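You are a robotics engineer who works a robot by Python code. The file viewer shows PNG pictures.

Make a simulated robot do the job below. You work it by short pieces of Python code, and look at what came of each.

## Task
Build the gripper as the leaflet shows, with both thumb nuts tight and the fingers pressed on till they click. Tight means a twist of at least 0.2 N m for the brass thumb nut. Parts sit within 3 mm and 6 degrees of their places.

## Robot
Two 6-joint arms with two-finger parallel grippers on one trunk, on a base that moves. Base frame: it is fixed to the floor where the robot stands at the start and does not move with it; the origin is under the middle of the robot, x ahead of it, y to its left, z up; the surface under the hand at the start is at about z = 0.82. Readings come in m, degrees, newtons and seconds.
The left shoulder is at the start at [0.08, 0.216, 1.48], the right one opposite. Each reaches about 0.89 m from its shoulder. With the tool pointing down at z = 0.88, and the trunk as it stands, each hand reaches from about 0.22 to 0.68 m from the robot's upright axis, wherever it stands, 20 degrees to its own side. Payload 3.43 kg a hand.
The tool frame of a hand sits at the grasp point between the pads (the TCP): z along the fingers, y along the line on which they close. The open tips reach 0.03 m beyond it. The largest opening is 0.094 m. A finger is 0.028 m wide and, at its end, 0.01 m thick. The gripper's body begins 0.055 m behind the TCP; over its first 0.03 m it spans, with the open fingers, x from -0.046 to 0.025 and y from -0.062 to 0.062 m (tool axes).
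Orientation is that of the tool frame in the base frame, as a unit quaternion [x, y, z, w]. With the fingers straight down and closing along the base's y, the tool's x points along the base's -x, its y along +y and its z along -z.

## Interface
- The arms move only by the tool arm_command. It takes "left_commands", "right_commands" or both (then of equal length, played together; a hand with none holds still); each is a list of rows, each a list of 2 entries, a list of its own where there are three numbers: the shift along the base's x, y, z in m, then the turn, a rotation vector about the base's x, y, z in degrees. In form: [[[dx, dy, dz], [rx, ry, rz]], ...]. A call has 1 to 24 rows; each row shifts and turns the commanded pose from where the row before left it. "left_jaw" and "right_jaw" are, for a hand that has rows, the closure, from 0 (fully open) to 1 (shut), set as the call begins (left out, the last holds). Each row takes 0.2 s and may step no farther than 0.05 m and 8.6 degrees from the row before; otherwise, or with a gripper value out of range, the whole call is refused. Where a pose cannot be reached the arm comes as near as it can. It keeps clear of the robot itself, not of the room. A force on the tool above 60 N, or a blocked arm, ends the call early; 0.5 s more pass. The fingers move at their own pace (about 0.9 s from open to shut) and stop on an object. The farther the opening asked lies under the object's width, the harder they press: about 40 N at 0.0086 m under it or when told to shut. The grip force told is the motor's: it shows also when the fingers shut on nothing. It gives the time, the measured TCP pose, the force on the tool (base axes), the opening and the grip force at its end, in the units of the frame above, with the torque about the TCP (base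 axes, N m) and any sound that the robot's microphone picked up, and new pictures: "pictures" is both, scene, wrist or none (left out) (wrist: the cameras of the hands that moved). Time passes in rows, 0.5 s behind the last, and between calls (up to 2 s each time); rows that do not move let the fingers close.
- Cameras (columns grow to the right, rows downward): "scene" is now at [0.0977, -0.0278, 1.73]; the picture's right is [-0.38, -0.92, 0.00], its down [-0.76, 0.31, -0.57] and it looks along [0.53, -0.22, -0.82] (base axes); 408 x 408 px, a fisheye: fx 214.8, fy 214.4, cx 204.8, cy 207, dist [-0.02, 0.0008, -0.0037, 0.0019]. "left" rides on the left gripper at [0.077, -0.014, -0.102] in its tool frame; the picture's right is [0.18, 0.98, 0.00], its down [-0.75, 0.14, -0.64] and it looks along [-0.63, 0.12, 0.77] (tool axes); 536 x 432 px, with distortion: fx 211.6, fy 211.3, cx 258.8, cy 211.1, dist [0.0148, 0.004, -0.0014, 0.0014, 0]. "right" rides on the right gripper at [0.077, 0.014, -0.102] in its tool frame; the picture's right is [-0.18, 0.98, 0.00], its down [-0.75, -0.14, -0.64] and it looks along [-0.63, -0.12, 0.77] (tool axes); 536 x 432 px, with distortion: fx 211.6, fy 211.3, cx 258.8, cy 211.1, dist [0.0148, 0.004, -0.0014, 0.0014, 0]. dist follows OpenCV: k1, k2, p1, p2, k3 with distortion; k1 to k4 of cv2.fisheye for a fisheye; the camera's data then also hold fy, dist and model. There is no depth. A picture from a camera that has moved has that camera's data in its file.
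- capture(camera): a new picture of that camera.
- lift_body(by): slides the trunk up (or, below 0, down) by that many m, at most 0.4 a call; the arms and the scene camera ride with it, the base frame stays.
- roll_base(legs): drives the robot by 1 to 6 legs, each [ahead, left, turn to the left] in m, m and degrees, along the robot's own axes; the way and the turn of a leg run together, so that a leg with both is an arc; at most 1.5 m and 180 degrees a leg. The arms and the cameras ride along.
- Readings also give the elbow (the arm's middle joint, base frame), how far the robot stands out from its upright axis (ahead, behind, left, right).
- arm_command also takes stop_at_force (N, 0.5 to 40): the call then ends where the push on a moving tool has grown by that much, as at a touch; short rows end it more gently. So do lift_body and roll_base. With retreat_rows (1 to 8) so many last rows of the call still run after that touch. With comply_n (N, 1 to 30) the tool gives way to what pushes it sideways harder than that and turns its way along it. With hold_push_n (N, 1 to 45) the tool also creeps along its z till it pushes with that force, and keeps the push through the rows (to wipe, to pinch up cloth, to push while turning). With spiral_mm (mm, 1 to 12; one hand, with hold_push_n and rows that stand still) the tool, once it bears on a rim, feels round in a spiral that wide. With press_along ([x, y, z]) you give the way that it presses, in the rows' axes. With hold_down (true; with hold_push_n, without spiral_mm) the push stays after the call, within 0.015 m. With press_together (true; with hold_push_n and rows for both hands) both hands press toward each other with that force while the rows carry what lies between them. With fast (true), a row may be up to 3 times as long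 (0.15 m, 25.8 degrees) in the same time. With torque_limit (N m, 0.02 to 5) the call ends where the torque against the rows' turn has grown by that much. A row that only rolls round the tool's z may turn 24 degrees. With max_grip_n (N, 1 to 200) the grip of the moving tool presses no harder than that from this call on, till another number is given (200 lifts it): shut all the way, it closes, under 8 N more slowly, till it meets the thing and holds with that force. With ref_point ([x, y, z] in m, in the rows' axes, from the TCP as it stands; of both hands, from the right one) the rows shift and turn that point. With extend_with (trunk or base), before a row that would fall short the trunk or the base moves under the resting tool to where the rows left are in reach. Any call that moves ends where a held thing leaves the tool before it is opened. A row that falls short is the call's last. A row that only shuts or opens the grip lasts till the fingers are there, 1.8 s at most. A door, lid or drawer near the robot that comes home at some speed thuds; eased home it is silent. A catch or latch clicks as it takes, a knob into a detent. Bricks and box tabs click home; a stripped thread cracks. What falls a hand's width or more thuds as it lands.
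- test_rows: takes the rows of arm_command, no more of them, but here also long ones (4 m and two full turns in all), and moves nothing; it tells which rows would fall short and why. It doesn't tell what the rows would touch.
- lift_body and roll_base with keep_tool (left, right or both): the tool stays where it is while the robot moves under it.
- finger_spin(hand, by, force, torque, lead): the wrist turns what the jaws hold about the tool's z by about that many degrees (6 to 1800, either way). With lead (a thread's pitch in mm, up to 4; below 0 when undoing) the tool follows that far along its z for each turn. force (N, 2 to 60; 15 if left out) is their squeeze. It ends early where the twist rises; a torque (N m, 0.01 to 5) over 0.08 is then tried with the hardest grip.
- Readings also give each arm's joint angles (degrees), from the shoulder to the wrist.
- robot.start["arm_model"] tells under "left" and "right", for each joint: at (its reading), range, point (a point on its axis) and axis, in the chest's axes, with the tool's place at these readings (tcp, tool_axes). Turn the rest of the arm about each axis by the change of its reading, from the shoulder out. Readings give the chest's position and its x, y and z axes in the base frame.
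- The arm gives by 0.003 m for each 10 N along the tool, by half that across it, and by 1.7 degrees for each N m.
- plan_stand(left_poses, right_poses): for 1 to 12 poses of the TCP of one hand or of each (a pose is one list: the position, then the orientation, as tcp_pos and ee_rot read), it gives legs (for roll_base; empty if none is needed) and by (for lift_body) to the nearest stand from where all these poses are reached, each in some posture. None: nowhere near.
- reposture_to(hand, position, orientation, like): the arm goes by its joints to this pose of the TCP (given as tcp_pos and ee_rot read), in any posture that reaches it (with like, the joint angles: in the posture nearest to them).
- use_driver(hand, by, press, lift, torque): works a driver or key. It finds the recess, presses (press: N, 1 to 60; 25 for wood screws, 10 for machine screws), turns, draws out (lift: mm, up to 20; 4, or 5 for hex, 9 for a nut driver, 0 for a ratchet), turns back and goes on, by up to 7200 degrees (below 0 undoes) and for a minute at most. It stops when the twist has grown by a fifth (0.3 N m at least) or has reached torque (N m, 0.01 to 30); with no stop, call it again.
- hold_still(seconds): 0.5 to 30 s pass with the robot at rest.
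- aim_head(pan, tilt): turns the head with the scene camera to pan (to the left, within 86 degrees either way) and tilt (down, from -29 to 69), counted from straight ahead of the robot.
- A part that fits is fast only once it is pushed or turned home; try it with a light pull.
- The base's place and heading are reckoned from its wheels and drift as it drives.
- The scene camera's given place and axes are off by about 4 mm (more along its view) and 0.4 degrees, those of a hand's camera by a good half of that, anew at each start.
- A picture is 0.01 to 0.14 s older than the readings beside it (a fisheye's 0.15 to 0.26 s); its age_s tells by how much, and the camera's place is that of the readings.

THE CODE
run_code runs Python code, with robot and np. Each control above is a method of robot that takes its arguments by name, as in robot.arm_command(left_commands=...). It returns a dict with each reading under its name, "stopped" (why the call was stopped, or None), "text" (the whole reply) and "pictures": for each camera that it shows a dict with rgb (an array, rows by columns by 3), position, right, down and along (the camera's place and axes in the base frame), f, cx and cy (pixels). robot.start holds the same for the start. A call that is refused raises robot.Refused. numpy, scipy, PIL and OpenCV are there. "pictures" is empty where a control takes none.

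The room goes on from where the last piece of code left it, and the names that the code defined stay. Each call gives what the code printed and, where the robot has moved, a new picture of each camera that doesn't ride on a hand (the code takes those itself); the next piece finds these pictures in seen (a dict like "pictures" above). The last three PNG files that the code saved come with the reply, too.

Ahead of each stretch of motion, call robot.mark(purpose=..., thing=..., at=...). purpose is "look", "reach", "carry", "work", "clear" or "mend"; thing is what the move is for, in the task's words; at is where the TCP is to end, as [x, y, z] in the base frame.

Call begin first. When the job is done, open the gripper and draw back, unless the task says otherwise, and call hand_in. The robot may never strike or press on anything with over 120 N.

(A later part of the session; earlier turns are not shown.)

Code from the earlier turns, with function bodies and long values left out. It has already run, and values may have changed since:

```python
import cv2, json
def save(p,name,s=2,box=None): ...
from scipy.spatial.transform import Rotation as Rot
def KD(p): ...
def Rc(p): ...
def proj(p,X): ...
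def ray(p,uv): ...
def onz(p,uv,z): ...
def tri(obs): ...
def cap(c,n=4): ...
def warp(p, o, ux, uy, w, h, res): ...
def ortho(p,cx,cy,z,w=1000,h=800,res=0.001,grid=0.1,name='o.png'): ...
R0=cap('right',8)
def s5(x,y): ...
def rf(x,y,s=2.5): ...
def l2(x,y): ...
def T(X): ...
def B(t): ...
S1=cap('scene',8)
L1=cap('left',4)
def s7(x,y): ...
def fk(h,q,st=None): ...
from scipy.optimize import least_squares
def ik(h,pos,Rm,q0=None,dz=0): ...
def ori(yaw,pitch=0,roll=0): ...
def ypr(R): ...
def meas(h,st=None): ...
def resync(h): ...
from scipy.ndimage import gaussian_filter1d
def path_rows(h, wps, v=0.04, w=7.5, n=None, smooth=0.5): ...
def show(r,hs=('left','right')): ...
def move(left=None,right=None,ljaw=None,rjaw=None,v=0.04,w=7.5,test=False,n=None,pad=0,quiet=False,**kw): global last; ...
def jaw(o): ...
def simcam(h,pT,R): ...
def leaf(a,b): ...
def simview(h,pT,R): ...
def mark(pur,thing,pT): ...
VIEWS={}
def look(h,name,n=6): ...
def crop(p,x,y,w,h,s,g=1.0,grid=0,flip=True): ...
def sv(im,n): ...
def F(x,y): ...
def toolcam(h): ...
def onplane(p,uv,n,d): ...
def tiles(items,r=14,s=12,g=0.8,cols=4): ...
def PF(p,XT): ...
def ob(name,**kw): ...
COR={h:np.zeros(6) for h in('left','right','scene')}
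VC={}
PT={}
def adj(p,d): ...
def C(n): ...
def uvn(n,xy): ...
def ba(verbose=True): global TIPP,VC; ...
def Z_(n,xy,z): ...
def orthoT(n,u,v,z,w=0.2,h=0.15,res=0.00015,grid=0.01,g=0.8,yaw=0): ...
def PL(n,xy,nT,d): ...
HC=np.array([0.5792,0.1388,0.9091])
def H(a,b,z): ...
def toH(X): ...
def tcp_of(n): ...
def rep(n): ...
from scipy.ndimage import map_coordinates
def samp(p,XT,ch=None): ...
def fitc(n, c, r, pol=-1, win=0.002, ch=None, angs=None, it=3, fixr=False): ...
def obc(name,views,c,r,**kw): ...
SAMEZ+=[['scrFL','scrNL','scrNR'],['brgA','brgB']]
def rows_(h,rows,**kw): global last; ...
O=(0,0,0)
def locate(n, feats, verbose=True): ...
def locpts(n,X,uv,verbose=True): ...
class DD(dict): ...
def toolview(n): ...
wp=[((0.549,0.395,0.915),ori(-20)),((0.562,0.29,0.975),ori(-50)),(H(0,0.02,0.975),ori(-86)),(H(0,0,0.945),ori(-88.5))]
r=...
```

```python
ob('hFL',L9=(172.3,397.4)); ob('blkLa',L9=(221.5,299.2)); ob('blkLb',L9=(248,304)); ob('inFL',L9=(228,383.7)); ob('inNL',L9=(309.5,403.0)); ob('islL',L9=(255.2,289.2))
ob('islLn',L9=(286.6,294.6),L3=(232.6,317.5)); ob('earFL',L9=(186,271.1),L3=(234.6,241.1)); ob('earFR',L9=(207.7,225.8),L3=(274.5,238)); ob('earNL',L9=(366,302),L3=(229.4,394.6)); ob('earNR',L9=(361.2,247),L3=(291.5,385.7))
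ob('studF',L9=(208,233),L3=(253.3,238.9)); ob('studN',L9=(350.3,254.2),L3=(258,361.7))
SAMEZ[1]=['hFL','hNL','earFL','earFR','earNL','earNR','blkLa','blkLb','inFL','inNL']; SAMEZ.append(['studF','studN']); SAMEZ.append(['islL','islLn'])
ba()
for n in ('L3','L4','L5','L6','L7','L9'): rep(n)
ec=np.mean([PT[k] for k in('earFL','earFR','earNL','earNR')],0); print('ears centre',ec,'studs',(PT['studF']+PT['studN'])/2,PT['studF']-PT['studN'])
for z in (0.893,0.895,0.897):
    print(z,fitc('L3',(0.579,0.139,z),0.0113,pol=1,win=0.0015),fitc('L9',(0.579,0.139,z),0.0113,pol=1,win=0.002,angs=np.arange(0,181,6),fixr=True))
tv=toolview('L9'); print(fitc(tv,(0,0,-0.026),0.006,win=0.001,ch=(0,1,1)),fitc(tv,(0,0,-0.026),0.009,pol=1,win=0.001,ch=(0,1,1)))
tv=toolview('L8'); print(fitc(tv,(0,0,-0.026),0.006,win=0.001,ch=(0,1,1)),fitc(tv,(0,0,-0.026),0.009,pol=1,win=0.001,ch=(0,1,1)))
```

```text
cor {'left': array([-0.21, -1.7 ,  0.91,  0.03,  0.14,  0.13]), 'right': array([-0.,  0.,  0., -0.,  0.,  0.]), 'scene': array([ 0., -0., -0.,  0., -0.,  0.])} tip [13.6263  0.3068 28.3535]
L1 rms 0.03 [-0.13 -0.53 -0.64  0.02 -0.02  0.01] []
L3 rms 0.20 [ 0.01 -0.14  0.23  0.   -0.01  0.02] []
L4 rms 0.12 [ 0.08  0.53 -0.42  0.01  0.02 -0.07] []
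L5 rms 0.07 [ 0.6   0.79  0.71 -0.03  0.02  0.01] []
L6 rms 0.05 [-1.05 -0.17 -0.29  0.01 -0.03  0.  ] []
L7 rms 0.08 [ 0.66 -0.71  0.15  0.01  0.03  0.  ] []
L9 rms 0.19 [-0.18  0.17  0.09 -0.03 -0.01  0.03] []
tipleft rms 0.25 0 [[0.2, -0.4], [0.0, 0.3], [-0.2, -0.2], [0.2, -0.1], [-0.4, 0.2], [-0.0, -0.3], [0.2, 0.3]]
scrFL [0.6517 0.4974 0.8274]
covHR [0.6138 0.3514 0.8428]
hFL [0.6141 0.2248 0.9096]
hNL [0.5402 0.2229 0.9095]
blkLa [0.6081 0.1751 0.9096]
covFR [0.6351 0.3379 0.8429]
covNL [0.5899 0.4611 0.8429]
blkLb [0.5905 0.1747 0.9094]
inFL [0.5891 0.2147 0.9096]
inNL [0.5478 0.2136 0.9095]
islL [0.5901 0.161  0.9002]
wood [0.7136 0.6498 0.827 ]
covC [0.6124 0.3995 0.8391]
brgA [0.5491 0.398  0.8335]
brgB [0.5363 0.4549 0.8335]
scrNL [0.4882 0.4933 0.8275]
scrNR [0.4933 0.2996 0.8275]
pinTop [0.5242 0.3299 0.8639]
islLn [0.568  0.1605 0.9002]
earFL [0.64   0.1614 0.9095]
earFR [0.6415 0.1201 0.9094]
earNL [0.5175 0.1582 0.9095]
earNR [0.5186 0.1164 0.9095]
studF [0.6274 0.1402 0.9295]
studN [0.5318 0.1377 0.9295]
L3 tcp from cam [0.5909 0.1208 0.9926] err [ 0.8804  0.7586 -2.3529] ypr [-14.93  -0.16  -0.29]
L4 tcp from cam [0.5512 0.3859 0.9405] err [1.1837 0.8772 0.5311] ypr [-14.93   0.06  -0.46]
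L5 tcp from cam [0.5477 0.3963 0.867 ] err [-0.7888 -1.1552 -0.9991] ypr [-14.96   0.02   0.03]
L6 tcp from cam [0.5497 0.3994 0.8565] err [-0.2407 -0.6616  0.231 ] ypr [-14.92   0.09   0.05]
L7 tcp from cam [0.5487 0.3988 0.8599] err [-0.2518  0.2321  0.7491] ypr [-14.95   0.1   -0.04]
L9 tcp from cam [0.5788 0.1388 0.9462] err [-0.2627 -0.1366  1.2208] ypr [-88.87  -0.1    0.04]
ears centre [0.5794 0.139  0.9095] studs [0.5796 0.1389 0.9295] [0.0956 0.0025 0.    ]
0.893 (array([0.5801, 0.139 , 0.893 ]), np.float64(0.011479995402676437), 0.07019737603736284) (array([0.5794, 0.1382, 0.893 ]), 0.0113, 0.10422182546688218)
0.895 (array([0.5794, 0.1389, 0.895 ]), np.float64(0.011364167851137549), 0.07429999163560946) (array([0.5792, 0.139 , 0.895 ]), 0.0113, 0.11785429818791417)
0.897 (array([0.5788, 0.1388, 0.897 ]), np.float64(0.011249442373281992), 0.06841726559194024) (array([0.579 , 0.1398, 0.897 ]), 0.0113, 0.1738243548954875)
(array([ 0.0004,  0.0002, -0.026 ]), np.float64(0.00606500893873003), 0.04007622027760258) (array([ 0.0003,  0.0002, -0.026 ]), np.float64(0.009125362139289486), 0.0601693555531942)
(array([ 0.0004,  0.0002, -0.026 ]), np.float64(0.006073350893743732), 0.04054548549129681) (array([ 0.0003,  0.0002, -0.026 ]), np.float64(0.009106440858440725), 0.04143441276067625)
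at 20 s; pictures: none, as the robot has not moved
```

```python
HC[:]=(0.5794,0.1389,0.9095); HY=1.5
for k in('hFL','hNL','blkLa','blkLb','inFL','inNL','islL','islLn','earFL','earFR','earNL','earNR'): print(k,toH(PT[k])[0]*1e3)
ZT=0.9095
def hsegs():
    S=[]
    def add(a0,b0,a1,b1,z):
        for s in(1,-1): S.append((H(s*a0*1e-3,s*b0*1e-3,z),H(s*a1*1e-3,s*b1*1e-3,z)))
    add(36.95,24,36.95,83,ZT); add(-36.95,24,-36.95,83,ZT); add(-35,85,35,85,ZT)
    add(61.3,-19,61.3,19,ZT); add(39,20.8,59,20.8,ZT); add(39,-20.8,59,-20.8,ZT)
    add(13.5,35.45,28,35.45,ZT); add(11.85,37,11.85,74,ZT); add(-28,75.5,10,75.5,ZT)
    add(-9.5,21.85,9.5,21.85,0.9002); add(-11,24,-11,72,0.9002)
    return S
def gmask(n,extra=()):
    p=VIEWS[n]; h=p['hand']; tc=adj(toolcam(h),COR[h]); o=p['st'][h+'_opening']/2; m=np.zeros((432,536),np.uint8)
    bx=[(-.018,.018,s*(o-.002),s*(o+.016),-.06,.003) for s in(1,-1)]+[(-.015,.015,s*(o-.001),s*(o+.011),0,.031) for s in(1,-1)]+list(extra)
    for b in bx:
        q=proj(tc,[[x,y,z] for x in b[:2] for y in b[2:4] for z in b[4:]]); cv2.fillConvexPoly(m,cv2.convexHull(q.astype(np.int32)),1)
    poly=[(0,0),(535,0),(535,20),(480,150),(460,215),(400,212),(130,182),(95,110),(0,0)] if h=='left' else [(0,0),(535,0),(465,120),(445,185),(120,225),(88,165),(100,130)]
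    cv2.fillPoly(m,[np.array([F(*q) for q in poly],np.int32)],1)
    return cv2.dilate(m,np.ones((5,5),np.uint8))
def edgeobs(p,segs,win,mask=None,step=0.002,thr=2.5,ch=None):
    a=p['rgb'].astype(float); a=a.mean(2) if ch is None else a@np.array(ch,float); out=[]
    for si,sg in enumerate(segs):
        A,Bq=np.array(sg[0]),np.array(sg[1]); pol=sg[2] if len(sg)>2 else 0
        ts=np.linspace(0,1,max(2,int(np.linalg.norm(Bq-A)/step))); X=A+ts[:,None]*(Bq-A)
        front=((B(X)-p['position'])@p['along'])>0.03
        q=proj(p,B(X)); tq=proj(p,B(X+(Bq-A)*1e-3))-q; tq/=np.linalg.norm(tq,axis=1,keepdims=True); nq=np.c_[-tq[:,1],tq[:,0]]
        s=np.arange(-win-0.5,win+0.55,0.1)
        for i in range(len(X)):
            x,y=q[i]
            if not(front[i] and 4<x<a.shape[1]-5 and 4<y<a.shape[0]-5) or (mask is not None and mask[int(y),int(x)]): continue
            x0,y0=max(int(x)-12,0),max(int(y)-12,0)
            I=map_coordinates(a[y0:y0+26,x0:x0+26],[y-y0+s*nq[i,1],x-x0+s*nq[i,0]],order=3,mode='nearest'); g=np.gradient(gaussian_filter1d(I,3))*10; g=np.abs(g) if pol==0 else g*pol
            j=g.argmax()
            if g[j]>thr and 4<j<len(s)-5: out.append((si,ts[i],q[i]+s[j]*nq[i],nq[i]))
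    return out
def lochous(n,extra=(),segs=None,draw=None,wins=(3,1.8,1.2),mask2=None):
    p=VIEWS[n]; segs=segs or hsegs(); m=gmask(n,extra); d=VC.get(n,np.zeros(6)).copy()
    if mask2 is not None: m=m|mask2
    for win in wins:
        o=edgeobs(adj(p,COR[p['hand']]+d),segs,win,m); X=B(np.array([segs[a][0]+t*(segs[a][1]-segs[a][0]) for a,t,_,_ in o])); Q=np.array([x[2] for x in o]); N=np.array([x[3] for x in o])
        w=np.ones(len(o))
        for it in range(4):
            f=lambda d:((proj(adj(p,COR[p['hand']]+d),X)-Q)*N).sum(1)
            d=least_squares(lambda d:np.r_[f(d)*w/1.0,d/np.repeat((1.0,0.08),3)],d).x; e=f(d); w=1/np.sqrt(1+(e/0.35)**2)
    VC[n]=d; print(n,'edges',len(o),'med res %.2f'%np.median(np.abs(e)),'vc',np.round(d,2)); rep(n)
    if draw: sv(overlay(n,segs,*draw),'ov.png')
def overlay(n,segs,x,y,w,h,s,g=0.8,col=(0,255,0),im=None):
    p=C(n) if isinstance(n,str) else n
    if im is None: im=crop(p,x,y,w,h,s,g,10)
    for sg in segs:
        q=(PF(p,np.linspace(sg[0],sg[1],6))-[x,y]+.5)*s-.5; cv2.polylines(im,[np.round(np.clip(q,-2e3,4e3)*16).astype(np.int32)],False,col,1,cv2.LINE_AA,4)
    return im
def circ(c,r,n=24):
    a=np.linspace(0,2*np.pi,n+1); P_=np.array(c)+r*np.c_[np.cos(a),np.sin(a),0*a]; return [(P_[i],P_[i+1]) for i in range(n)]
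lochous('L3'); lochous('L9')
r=rows_('left',[((0.0004,0.0005,-0.007),O),((0,0,-0.006),O),((0,0,-0.002),O)])
look('left','L10',4); lochous('L10',[(-.012,.012,-.012,.012,.025,.034)])
sv(overlay('L10',hsegs()+circ(H(0,0,0.8953),0.01135),160,190,240,200,5),'a.png')
```

```text
hFL [ 36.9721  84.9711 909.5666]
hNL [-36.9771  84.9609 909.4788]
blkLa [ 29.6272  35.4346 909.5782]
blkLb [ 12.0829  35.4931 909.4478]
inFL [ 11.7201  75.4721 909.5674]
inNL [-29.6024  75.4869 909.4795]
islL [ 11.2956  21.8429 900.2084]
islLn [-10.852   21.8584 900.2467]
earFL [ 61.1598  20.9085 909.4795]
earFR [ 61.5657 -20.4296 909.4072]
earNL [-61.404   20.8798 909.5041]
earNR [-61.3454 -20.8636 909.5429]
L3 edges 377 med res 0.20 vc [ 0.01 -0.19  0.18  0.01  0.01  0.01]
L3 tcp from cam [0.5908 0.1208 0.9926] err [ 0.7926  0.828  -2.3679] ypr [-14.9   -0.17  -0.29]
L9 edges 236 med res 0.20 vc [-0.19  0.16 -0.09 -0.02  0.01 -0.02]
L9 tcp from cam [0.5788 0.1389 0.9463] err [-0.2603  0.0019  1.3354] ypr [-88.82  -0.11   0.02]
left T [0.5802 0.1405 0.9304] cmd [0.5795 0.1394 0.93  ] ypr [-88.92  -0.21   0.1 ] F [0.7 0.3 0.3] M [-0.   -0.01  0.01] open 0.0206 grip 22.6 q [-42.1, 37.3, 0.0, 45.3, -0.2, -82.6, -48.4]
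t 21.2 stopped None chest z 1.4789 {"left joints allow a turn about the tool's z of": [120.0, -220.0]}
L10 edges 246 med res 0.20 vc [-0.49  0.67  0.39 -0.02 -0.01 -0.01]
L10 tcp from cam [0.5796 0.1415 0.9308] err [0.1099 2.0574 0.817 ] ypr [-88.79  -0.08   0.03]
at 21 s; pictures: scene, a.png
```

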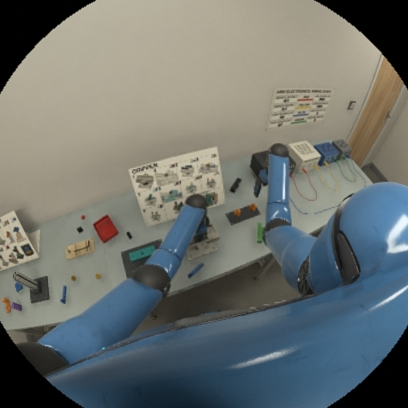

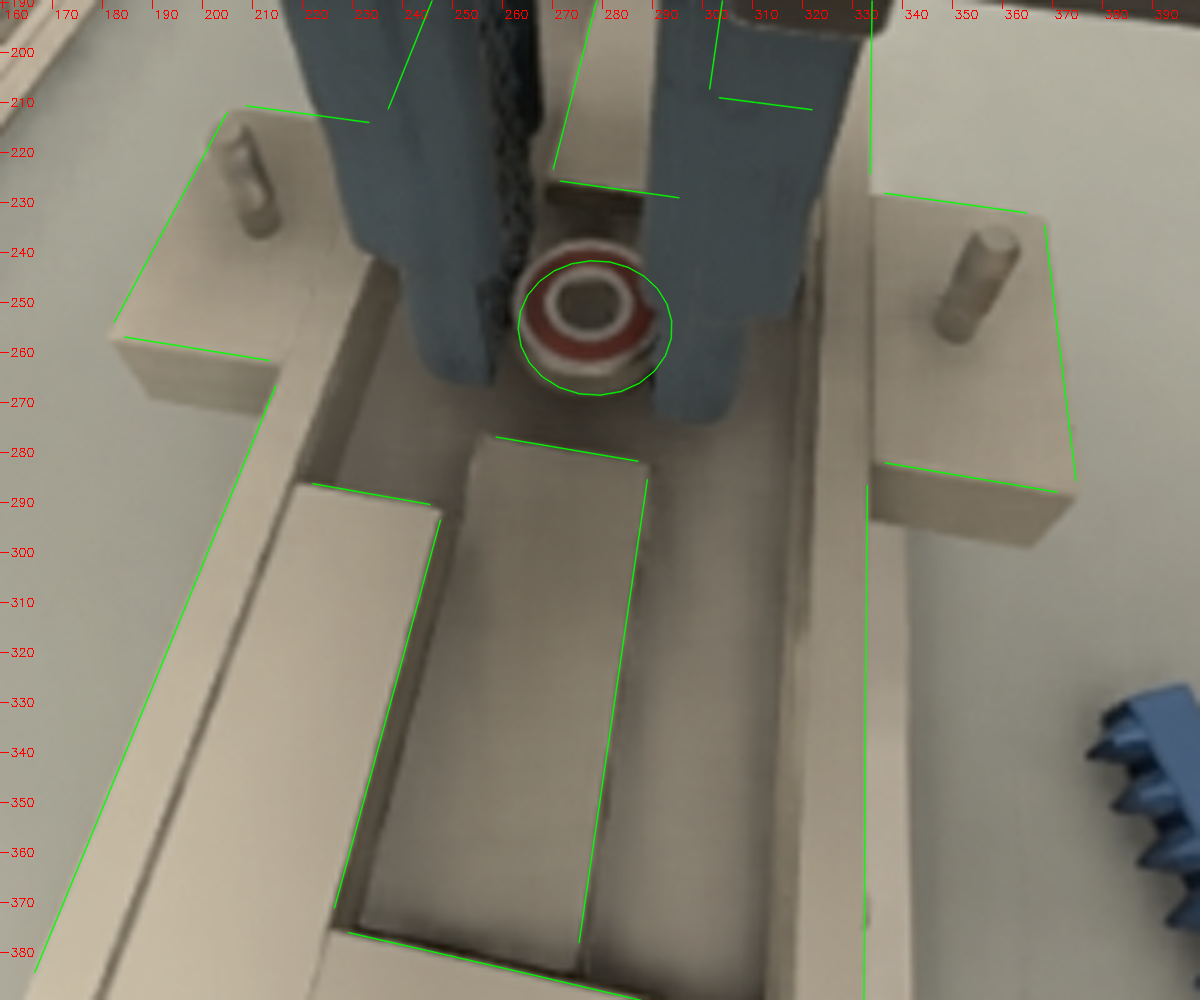

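```python
r=rows_('left',[((-0.0003,-0.0017,-0.001),O),(O,O)])
look('left','L11',3); lochous('L11',[(-.012,.012,-.012,.012,.025,.034)])
```

```text
left T [0.5809 0.1393 0.9293] cmd [0.5792 0.1377 0.929 ] ypr [-88.92  -0.21   0.1 ] F [-0.1 -0.8 -0.2] M [ 0.01 -0.01 -0.01] open 0.0206 grip 22.6 q [-42.2, 37.6, 0.0, 44.6, -0.2, -82.1, -48.3]
t 21.7 stopped None chest z 1.4789 {"left joints allow a turn about the tool's z of": [120.0, -220.0]}
L11 edges 242 med res 0.29 vc [-0.77  0.06  0.49 -0.02  0.01 -0.03]
L11 tcp from cam [0.5797 0.1402 0.9299] err [0.5157 2.4793 0.8751] ypr [-88.83  -0.03   0.19]
at 22 s; pictures: scene
```

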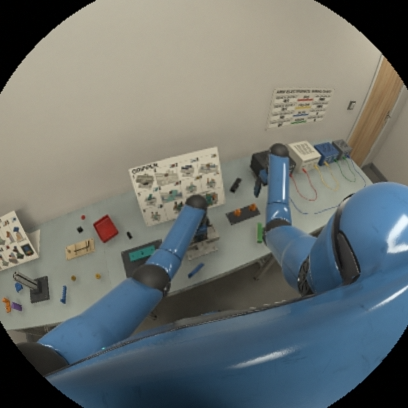

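```python
r=rows_('left',[((-0.0005,-0.0009,-0.0004),O),((0,0,-0.0004),O)]+[((0,0,-0.0008),O)]*8,stop_at_force=4)
look('left','L12',3); lochous('L12',[(-.012,.012,-.012,.012,.025,.034)])
sv(overlay('L12',hsegs()+circ(H(0,0,0.8953),0.01135),200,200,160,110,8),'a.png')
```

```text
left T [0.5797 0.138  0.9273] cmd [0.5793 0.138  0.9269] ypr [-88.92  -0.21   0.1 ] F [-0.2 -0.1 -0.3] M [ 0.01 -0.04  0.02] open 0.0206 grip 22.9 q [-42.4, 37.9, 0.0, 43.5, -0.2, -81.5, -48.1]
t 23.6 stopped stopped in row 7 (left hand): the force on the tool changed by as much as was asked; the commanded pose now lies on the row's line, as far along as the tool got chest z 1.4788 {"left joints allow a turn about the tool's z of": [120.0, -220.0], 'stopped in row 7 (left hand)': "the force on the tool changed by as much as was asked; the commanded pose now lies on the row's line, as far along as the tool got"}
L12 edges 227 med res 0.22 vc [ 0.44 -0.52 -0.76 -0.01  0.02 -0.02]
L12 tcp from cam [0.579  0.1383 0.9277] err [-0.362   0.2465  0.7734] ypr [-88.85  -0.12   0.12]
at 24 s; pictures: scene, a.png
```

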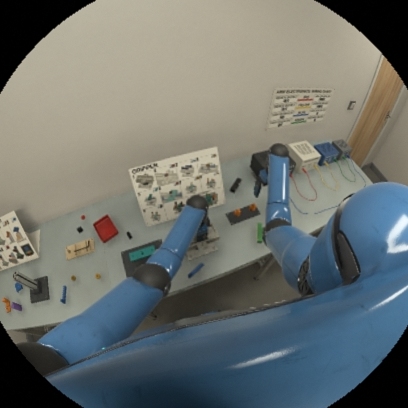

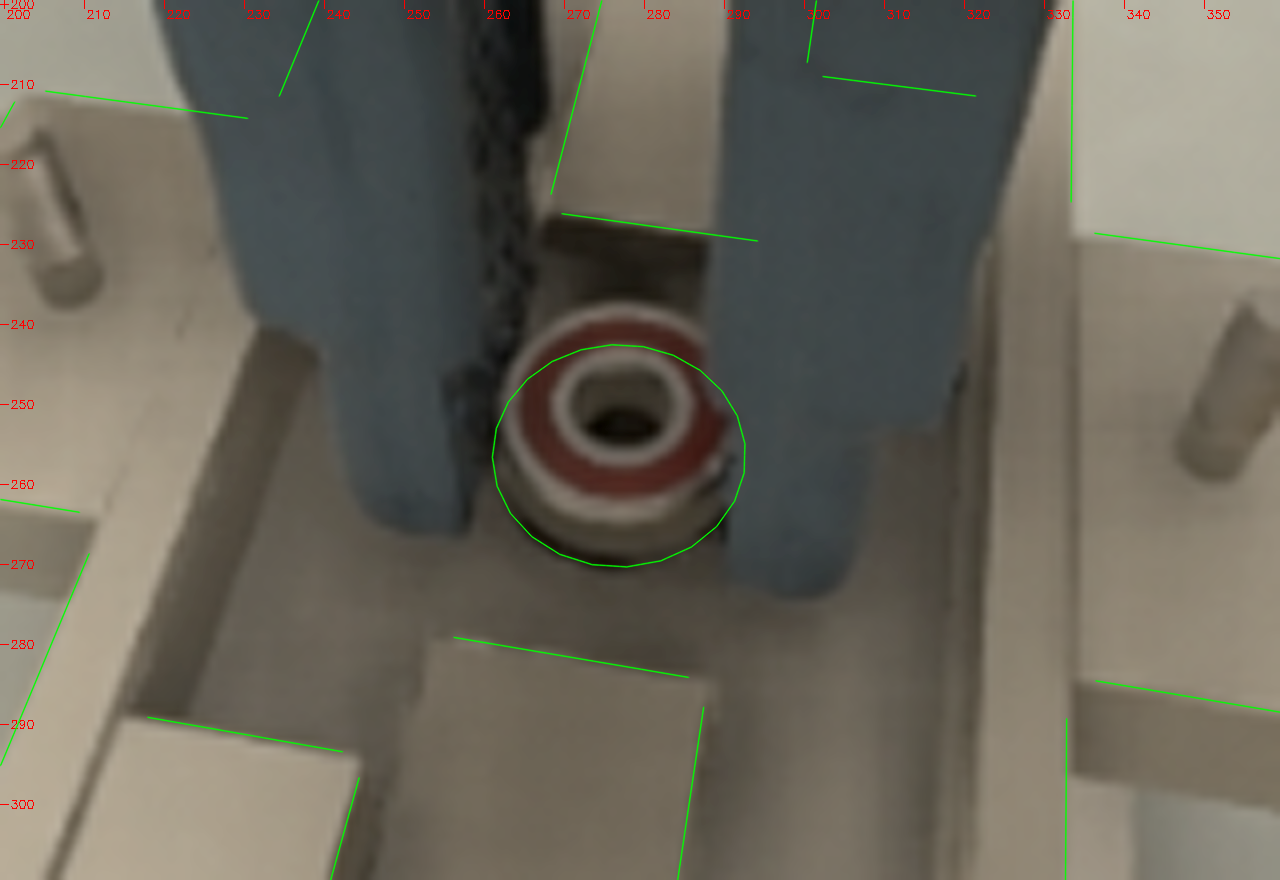

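```python
mark('work','the first bearing',H(0,0,0.925))
r=rows_('left',[(O,O)]*3,hold_push_n=8,spiral_mm=2)
look('left','L13',3); lochous('L13',[(-.012,.012,-.012,.012,.025,.034)])
sv(overlay('L13',hsegs()+circ(H(0,0,0.8953),0.01135),200,200,160,110,8),'a.png')
print(fitc(toolview('L13'),(0,0,-0.026),0.006,win=0.001,ch=(0,1,1)))
```

```text
left T [0.5795 0.1392 0.9267] cmd [0.5798 0.1393 0.9261] ypr [-88.92   0.72  -0.09] F [-1.3 -4.2  0.6] M [-0.12  0.05  0.03] open 0.0206 grip 22.6 q [-42.0, 37.5, 0.0, 44.0, 0.6, -81.0, -48.7]
t 29.5 stopped stopped in row 3 (left hand): it sank and bears again, or is held from two sides; the commanded pose is now the measured one chest z 1.4788 {'left_mean force': [1.6, 0.88, 7.41], 'right_mean force': [0.06, 0.03, -0.02], "left joints allow a turn about the tool's z of": [120.0, -220.0], 'the left tool went since the first touch': [0.0016, 0.0008, -0.0016], 'stopped in row 3 (left hand)': 'it sank and bears again, or is held from two sides; the commanded pose is now the measured one'}
L13 edges 233 med res 0.30 vc [-0.4  -0.18  0.12 -0.02  0.02 -0.04]
L13 tcp from cam [0.5792 0.1402 0.9255] err [-0.5466  0.8614 -0.5539] ypr [-88.84   0.76   0.  ]
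(array([ 0.0001,  0.0002, -0.026 ]), np.float64(0.006316479855244898), 0.18625385247746443)
at 30 s; pictures: scene, a.png
```

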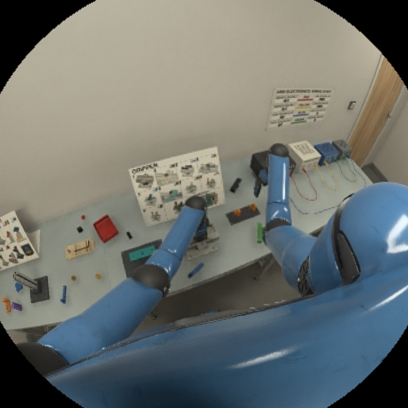

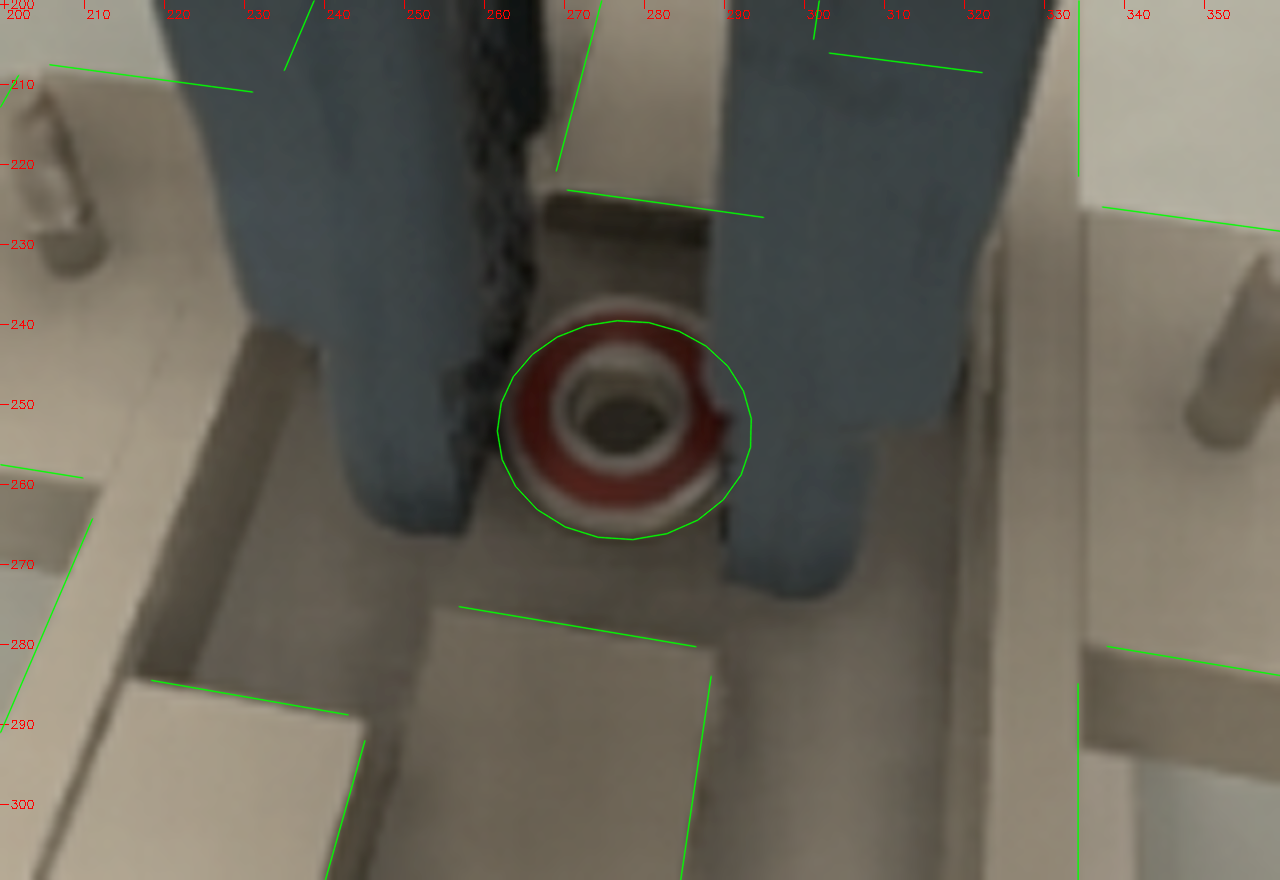

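```python
mark('clear','the first bearing',H(0,0,0.93))
r=rows_('left',[(O,O),(O,O),(O,O),((0,0,0.004),O)],left_jaw=jaw(0.031))
look('left','L14',4); lochous('L14')
sv(overlay('L14',hsegs()+circ(H(0,0,0.8953),0.01135),200,200,160,110,8,0.6),'a.png')
def fitring(n,c,rs=((0.00607,-1),(0.00912,1)),mask=True):
    # full pose of the bearing's top face from its two red-seal circles
    p=C(n); m=gmask(n); x=np.r_[np.array(c)*1e3,0,0]
    def pts(x,r,a): return x[:3]*1e-3+Rot.from_rotvec(np.radians([x[3],x[4],0])).apply(r*np.c_[np.cos(a),np.sin(a),0*a])
    a=np.radians(np.arange(0,360,6))
    for win in(2,1.5,1):
        D=[]
        for r_,pol in rs:
            q=proj(p,B(pts(x,r_,a))); nq=proj(p,B(pts(x,r_*1.01,a)))-q; nq/=np.linalg.norm(nq,axis=1,keepdims=True); s=np.arange(-win,win+.01,.05)
            S=q[:,None]+nq[:,None]*s[None,:,None]; I=map_coordinates(p['rgb'][...,1:].astype(float).sum(2),[S[...,1],S[...,0]],order=3); g=np.gradient(gaussian_filter1d(I,3,axis=1),axis=1)*pol
            D.append((r_,q+nq*s[g.argmax(1)][:,None],nq))
        so=least_squares(lambda x:np.concatenate([((proj(p,B(pts(x,r_,a)))-Q)*N).sum(1)/0.2 for r_,Q,N in D]+[[(x[2]-c[2]*1e3)/0.01]]),x,loss='soft_l1'); x=so.x
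    return x
print(fitring('L14',H(0,0,0.8983)),fitring('L13',H(0,0,0.8993)),fitring('L7',PT['brgA']))
```

```text
left T [0.5804 0.1384 0.9284] cmd [0.5798 0.1393 0.9301] ypr [-88.92   0.72  -0.09] F [0.2 0.1 0.8] M [ 0.01 -0.02  0.  ] open 0.0304 grip 0.0 q [-41.9, 37.3, 0.0, 44.8, 0.6, -81.7, -48.8]
t 31.4 stopped None chest z 1.4789 {"left joints allow a turn about the tool's z of": [120.0, -220.0]}
L14 edges 233 med res 0.28 vc [-0.39 -0.21  0.17 -0.02  0.02 -0.04]
L14 tcp from cam [0.5802 0.1404 0.9286] err [ 0.3819  1.0836 -1.5034] ypr [-88.93   0.77  -0.02]
[578.98   139.1278 898.3003   0.2995   0.0426] [579.5987 139.6958 899.3    -11.9136   0.0559] [549.3467 397.9871 833.4747  -0.3369   0.11  ]
at 31 s; pictures: scene, a.png
```

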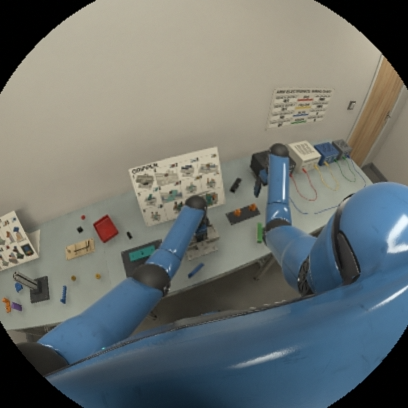

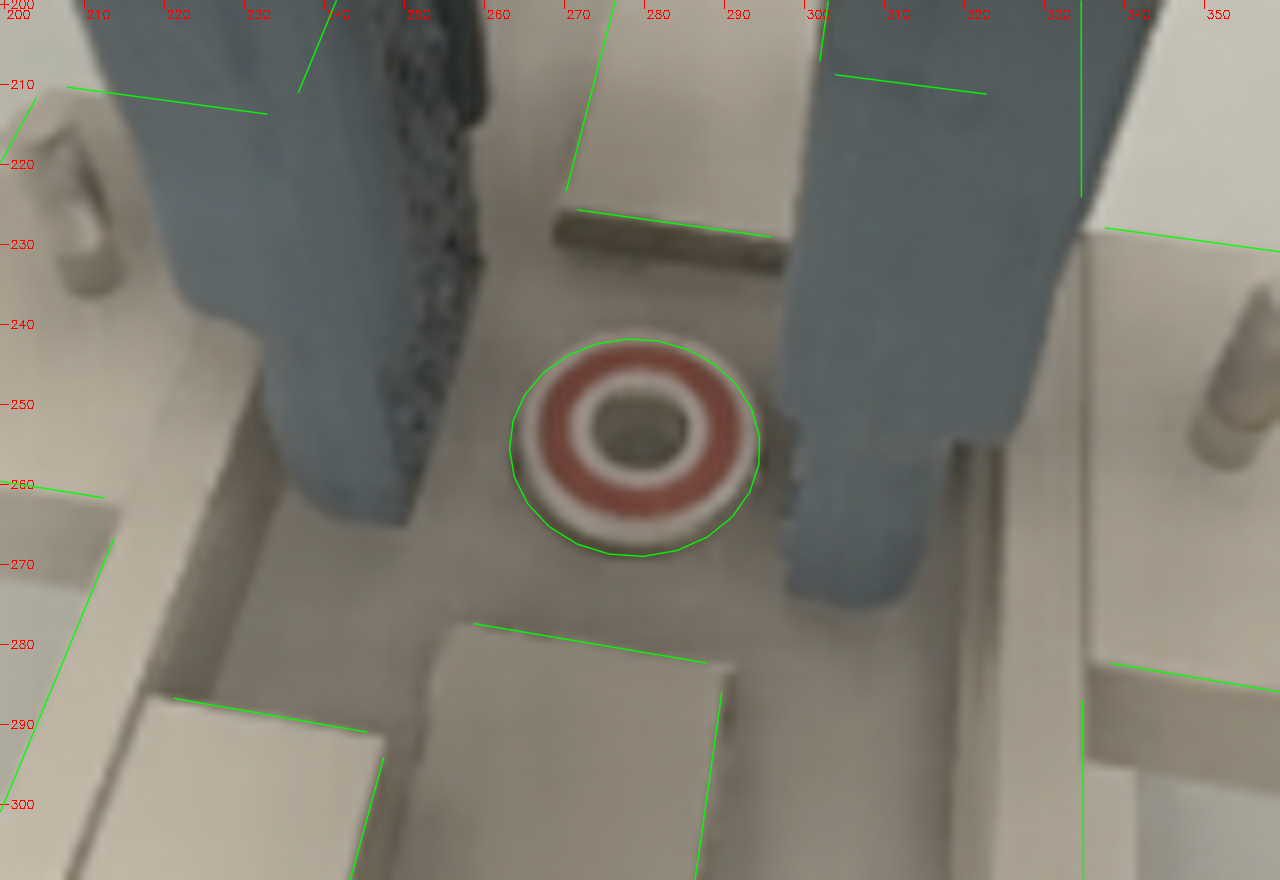

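```python
sv(np.hstack([crop(L9,360,322,90,110,8,0.6,10),crop(L4,470,342,66,110,8,0.6,10)]),'a.png')
sv(np.hstack([crop(L14,365,315,100,117,8,0.6,10),crop(L1,0,315,70,117,8,0.6,10)]),'b.png')
look('scene','S2',10)
sv(np.hstack([crop(S1,176,250,40,40,16,0.7,10),crop(S2,44,275,40,40,16,0.7,10)]),'c.png')
```

```text
at 31 s; pictures: a.png, b.png, c.png
```

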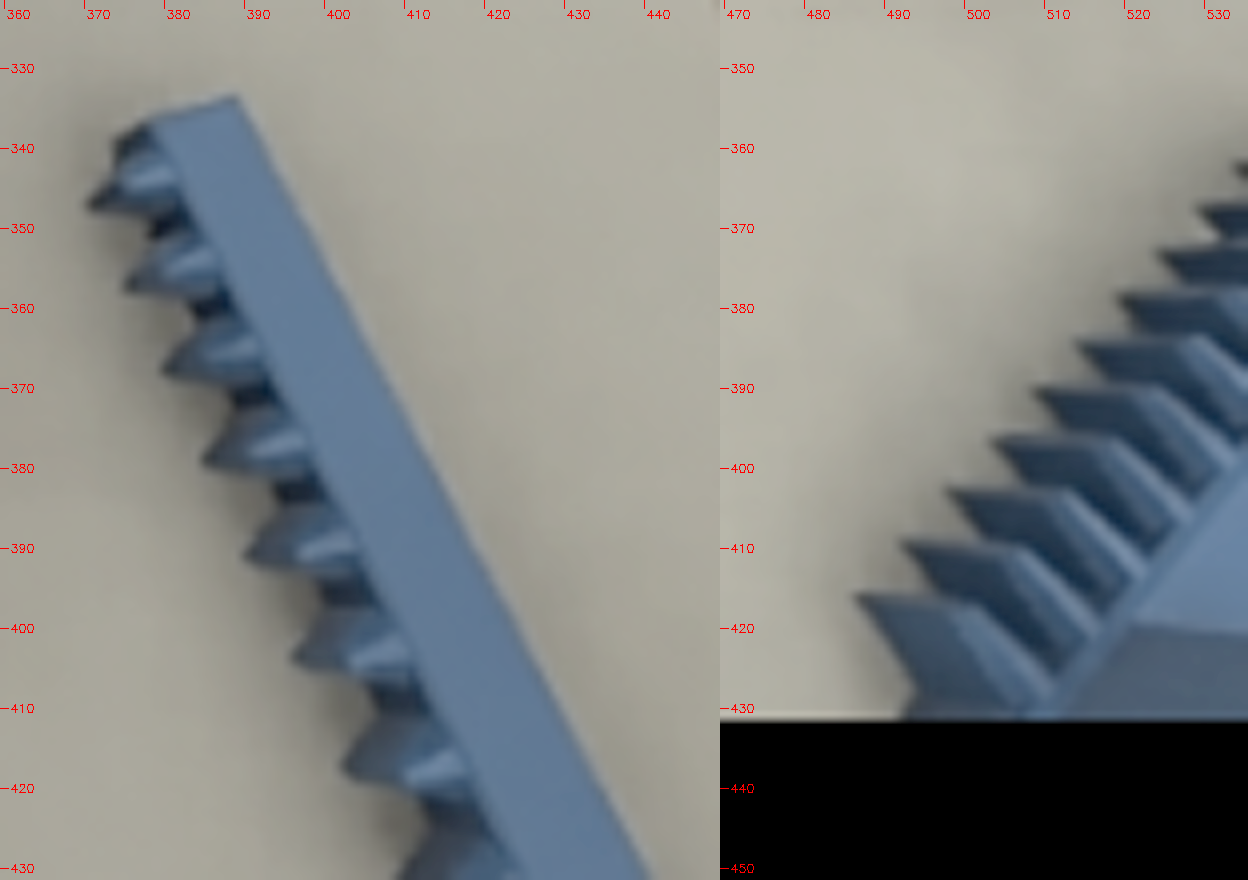

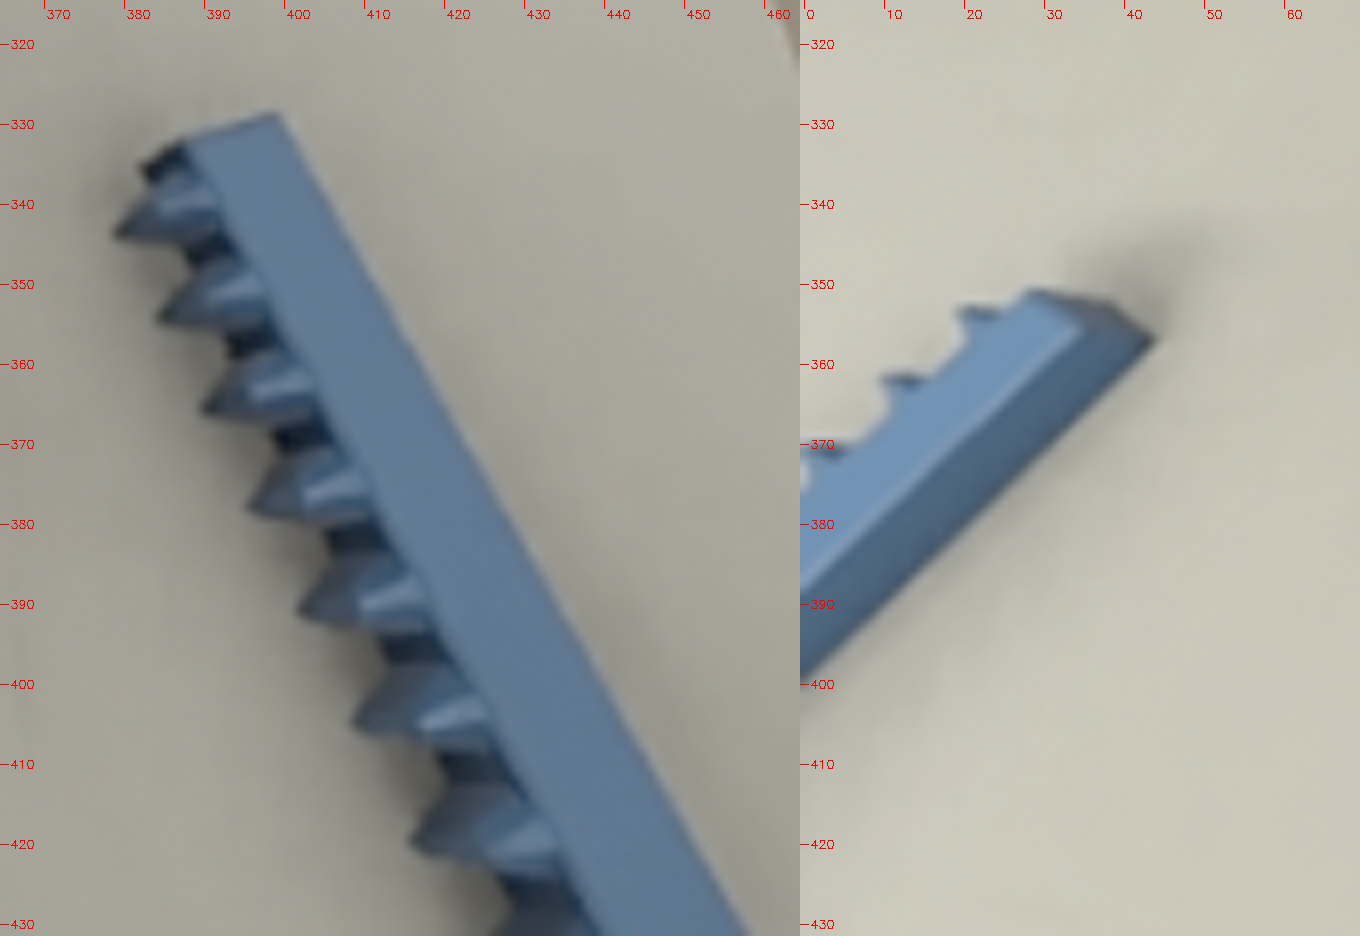

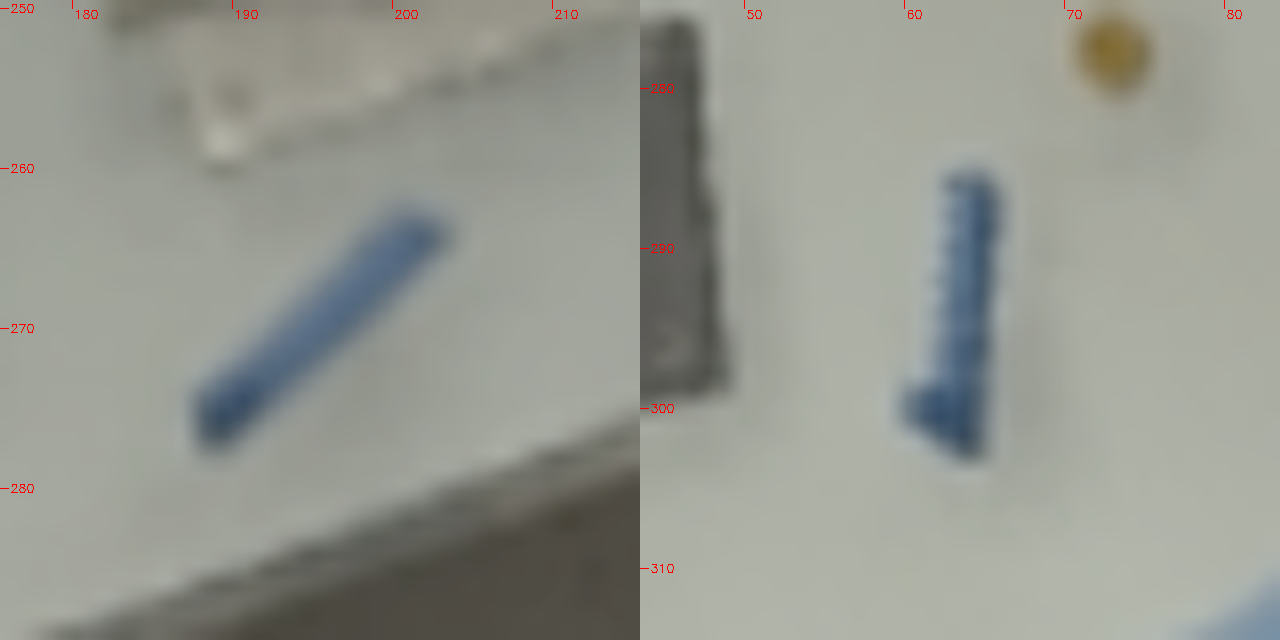

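```python
def und(p,xy):
    d=ray(p,[F(*q) for q in xy])@Rc(p); return d[:,:2]/d[:,2:]
def rectify(p,xy,ab,res=0.16,W=1250,Hh=900):
    Hm,_=cv2.findHomography(np.array(ab,float),und(p,xy))
    I,J=np.meshgrid(np.arange(W),np.arange(Hh)); a=(Hh/2-J)*res; b=(W/2-I)*res
    q=np.c_[a.ravel(),b.ravel(),np.ones(a.size)]@Hm.T; q/=q[:,2:]
    uv=proj(p,p['position']+q@Rc(p).T).astype(np.float32)
    im=cv2.remap(p['rgb'],uv[:,0].reshape(Hh,W),uv[:,1].reshape(Hh,W),cv2.INTER_CUBIC); ov=im.copy()
    for b in range(-90,91,10):
        i=int(W/2-b/res); cv2.line(ov,(i,0),(i,Hh),(0,255,255),1)
    for a in range(-70,71,10):
        j=int(Hh/2-a/res); cv2.line(ov,(0,j),(W,j),(0,255,255),1)
    im=cv2.addWeighted(im,.8,ov,.2,0)
    for b in range(-90,91,10): cv2.putText(im,str(b),(int(W/2-b/res)+2,12),0,.4,(255,0,0),1)
    for a in range(-70,71,10): cv2.putText(im,str(a),(2,int(Hh/2-a/res)),0,.4,(255,0,0),1)
    return im
c8=lambda x,y:(365+(x-720)/8-.5,258+y/8-.5)
sv(rectify(R0,[c8(857,150),c8(1422,407),c8(1294,580),c8(765,316),c8(1086,186),c8(1230,250),c8(1050,522),c8(922,452)],[(37,85),(37,-85),(-37,-85),(-37,85),(61.3,20.8),(61.3,-20.8),(-61.3,-20.8),(-61.3,20.8)]),'a.png')
c7=lambda x,y:(220+x/7-.5,230+y/7-.5)
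sv(rectify(L2,[c7(785,247),c7(1308,470),c7(1225,632),c7(680,398),c7(845,546),c7(985,605),c7(1138,334)],[(37,85),(37,-85),(-37,-85),(-37,85),(-61.3,20.8),(-61.3,-20.8),(61.3,-20.8)]),'b.png')
print('rack1',Z_('L14',[(399,328.3),(387.5,332),(457.5,431),(440,431)],0.8355),Z_('L4',[(486,415.3),(491.8,408.7),(497.5,402),(503,395.5)],0.8215),Z_('L14',[(378.3,344.3),(383.8,355),(389.2,366.3),(395,378.5),(401.3,391.3),(408.2,405.3),(415.3,420.3)],0.8215))
print('scene',Z_('S1',[(189.3,275.5)],0.85),Z_('S1',[(202,263.3)],0.835),Z_('S2',[(64.3,285.3),(63,301.5)],0.835),Z_('S2',[(60.8,300)],0.855))
print('rack2',Z_('L1',[(28.3,350.3),(35.5,355.3),(0,389)],0.8355),Z_('L1',[(44.3,357),(0,399.5)],0.8215))
```

```text
rack1 [[0.4747 0.1516 0.8355]
 [0.4844 0.1565 0.8355]
 [0.4496 0.2059 0.8355]
 [0.4603 0.2084 0.8355]] [[0.4545 0.2349 0.8215]
 [0.4577 0.2278 0.8215]
 [0.4611 0.2206 0.8215]
 [0.4645 0.2134 0.8215]] [[0.4875 0.1635 0.8215]
 [0.484  0.1706 0.8215]
 [0.4808 0.1776 0.8215]
 [0.4775 0.1848 0.8215]
 [0.4742 0.1917 0.8215]
 [0.4709 0.1988 0.8215]
 [0.4678 0.2059 0.8215]]
scene [[0.4458 0.227  0.85  ]] [[0.4847 0.1554 0.835 ]] [[0.5705 0.841  0.835 ]
 [0.4895 0.8609 0.835 ]] [[0.4922 0.86   0.855 ]]
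rack2 [[0.5642 0.8428 0.8355]
 [0.5619 0.8314 0.8355]
 [0.534  0.8376 0.8355]] [[0.5614 0.8342 0.8215]
 [0.5255 0.8429 0.8215]]
at 31 s; pictures: a.png, b.png
```

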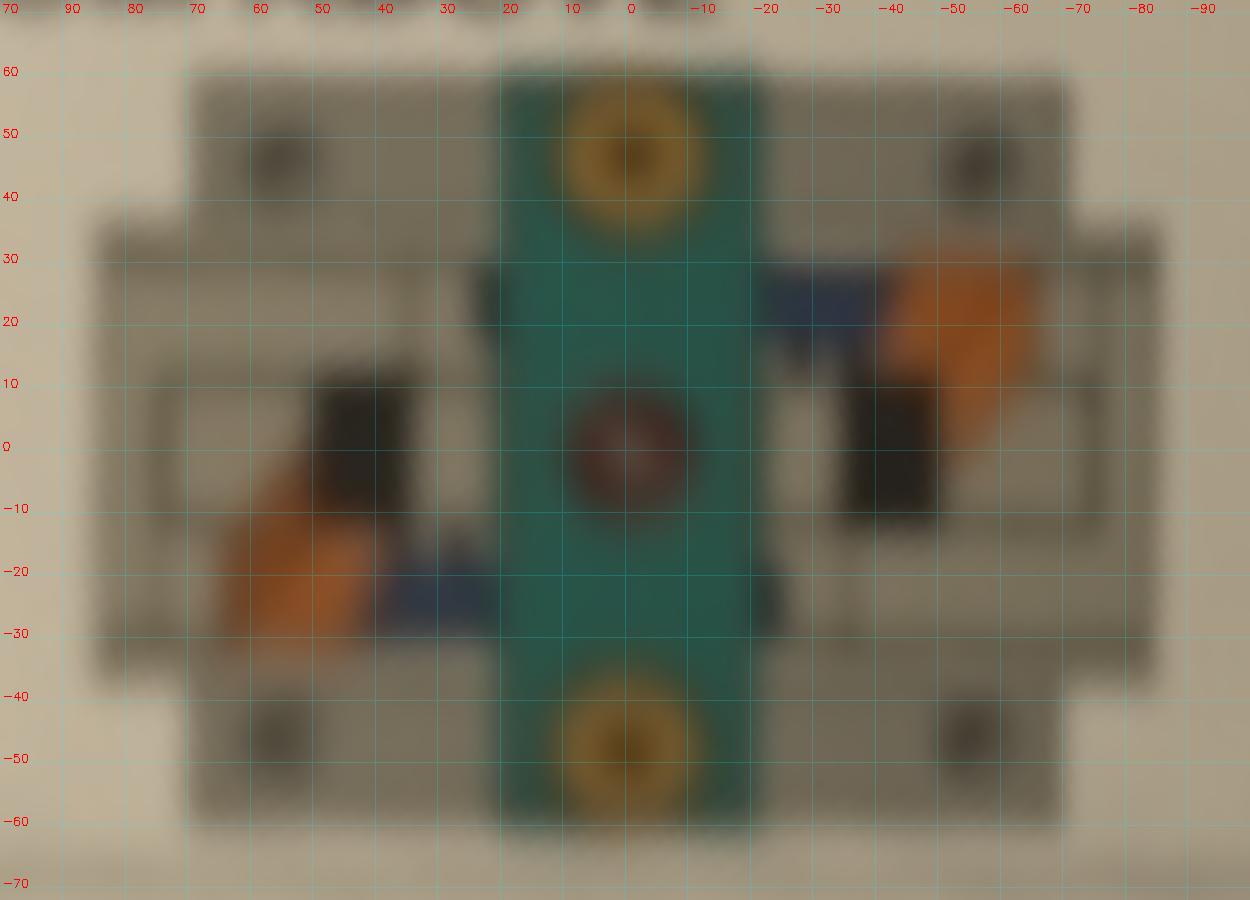

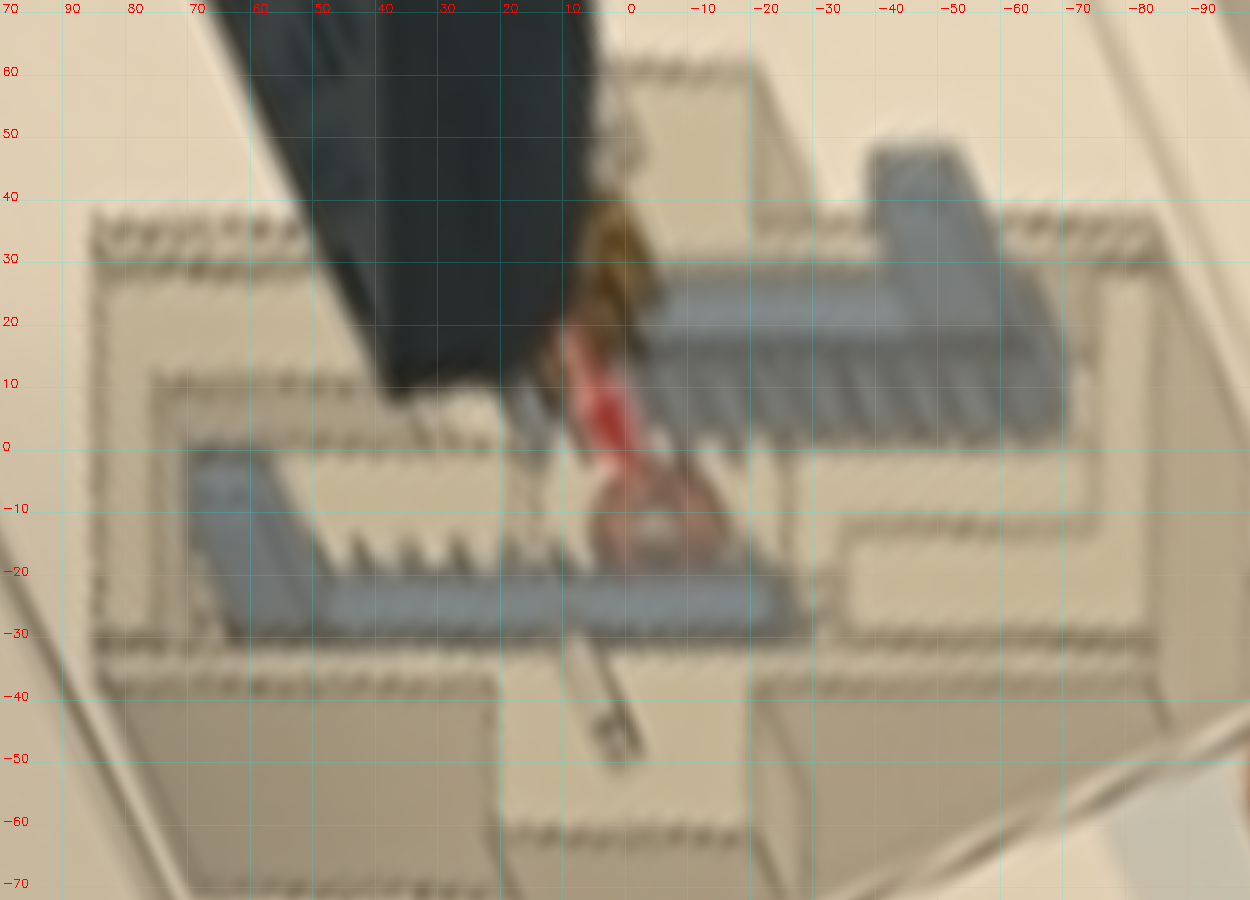

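```python
wp=[(H(0,0,0.95),ori(-88.5)),(H(0,0.005,0.978),ori(-80)),((0.46,0.22,0.965),ori(10)),((0.446,0.2266,0.905),ori(24.8))]
print(ik('left',B((0.446,0.2266,0.87)),ori(24.8)))
r=move(left=wp,test=True)
if 'every row' in r['text']:
    mark('reach','the first rack',(0.446,0.2266,0.87))
    r=move(left=wp)
    look('left','L15',6); rep('L15')
    sv(crop(L15,130,170,406,200,3.5,0.8,grid=10),'a.png')
```

```text
(array([-45.1,   7.9,   0. ,  79.7,   0. , -87.6,  68.2]), True)
17 rows; every row is in reach
left T [0.4466 0.228  0.9016] cmd [0.446  0.2266 0.905 ] ypr [25.05 -0.16  0.33] F [ 0.2  0.3 -0.2] M [-0.    0.04  0.05] open 0.0304 grip 0.0 q [-44.8, 7.6, 0.0, 85.7, 0.1, -93.6, 68.1]
t 35.3 stopped None chest z 1.4789 {"left joints allow a turn about the tool's z of": [240.0, -100.0]}
L15 tcp from cam [0.4487 0.2272 0.9015] err [ 2.7434  0.6206 -3.4819] ypr [25.02 -0.18  0.28]
at 35 s; pictures: scene, a.png
```

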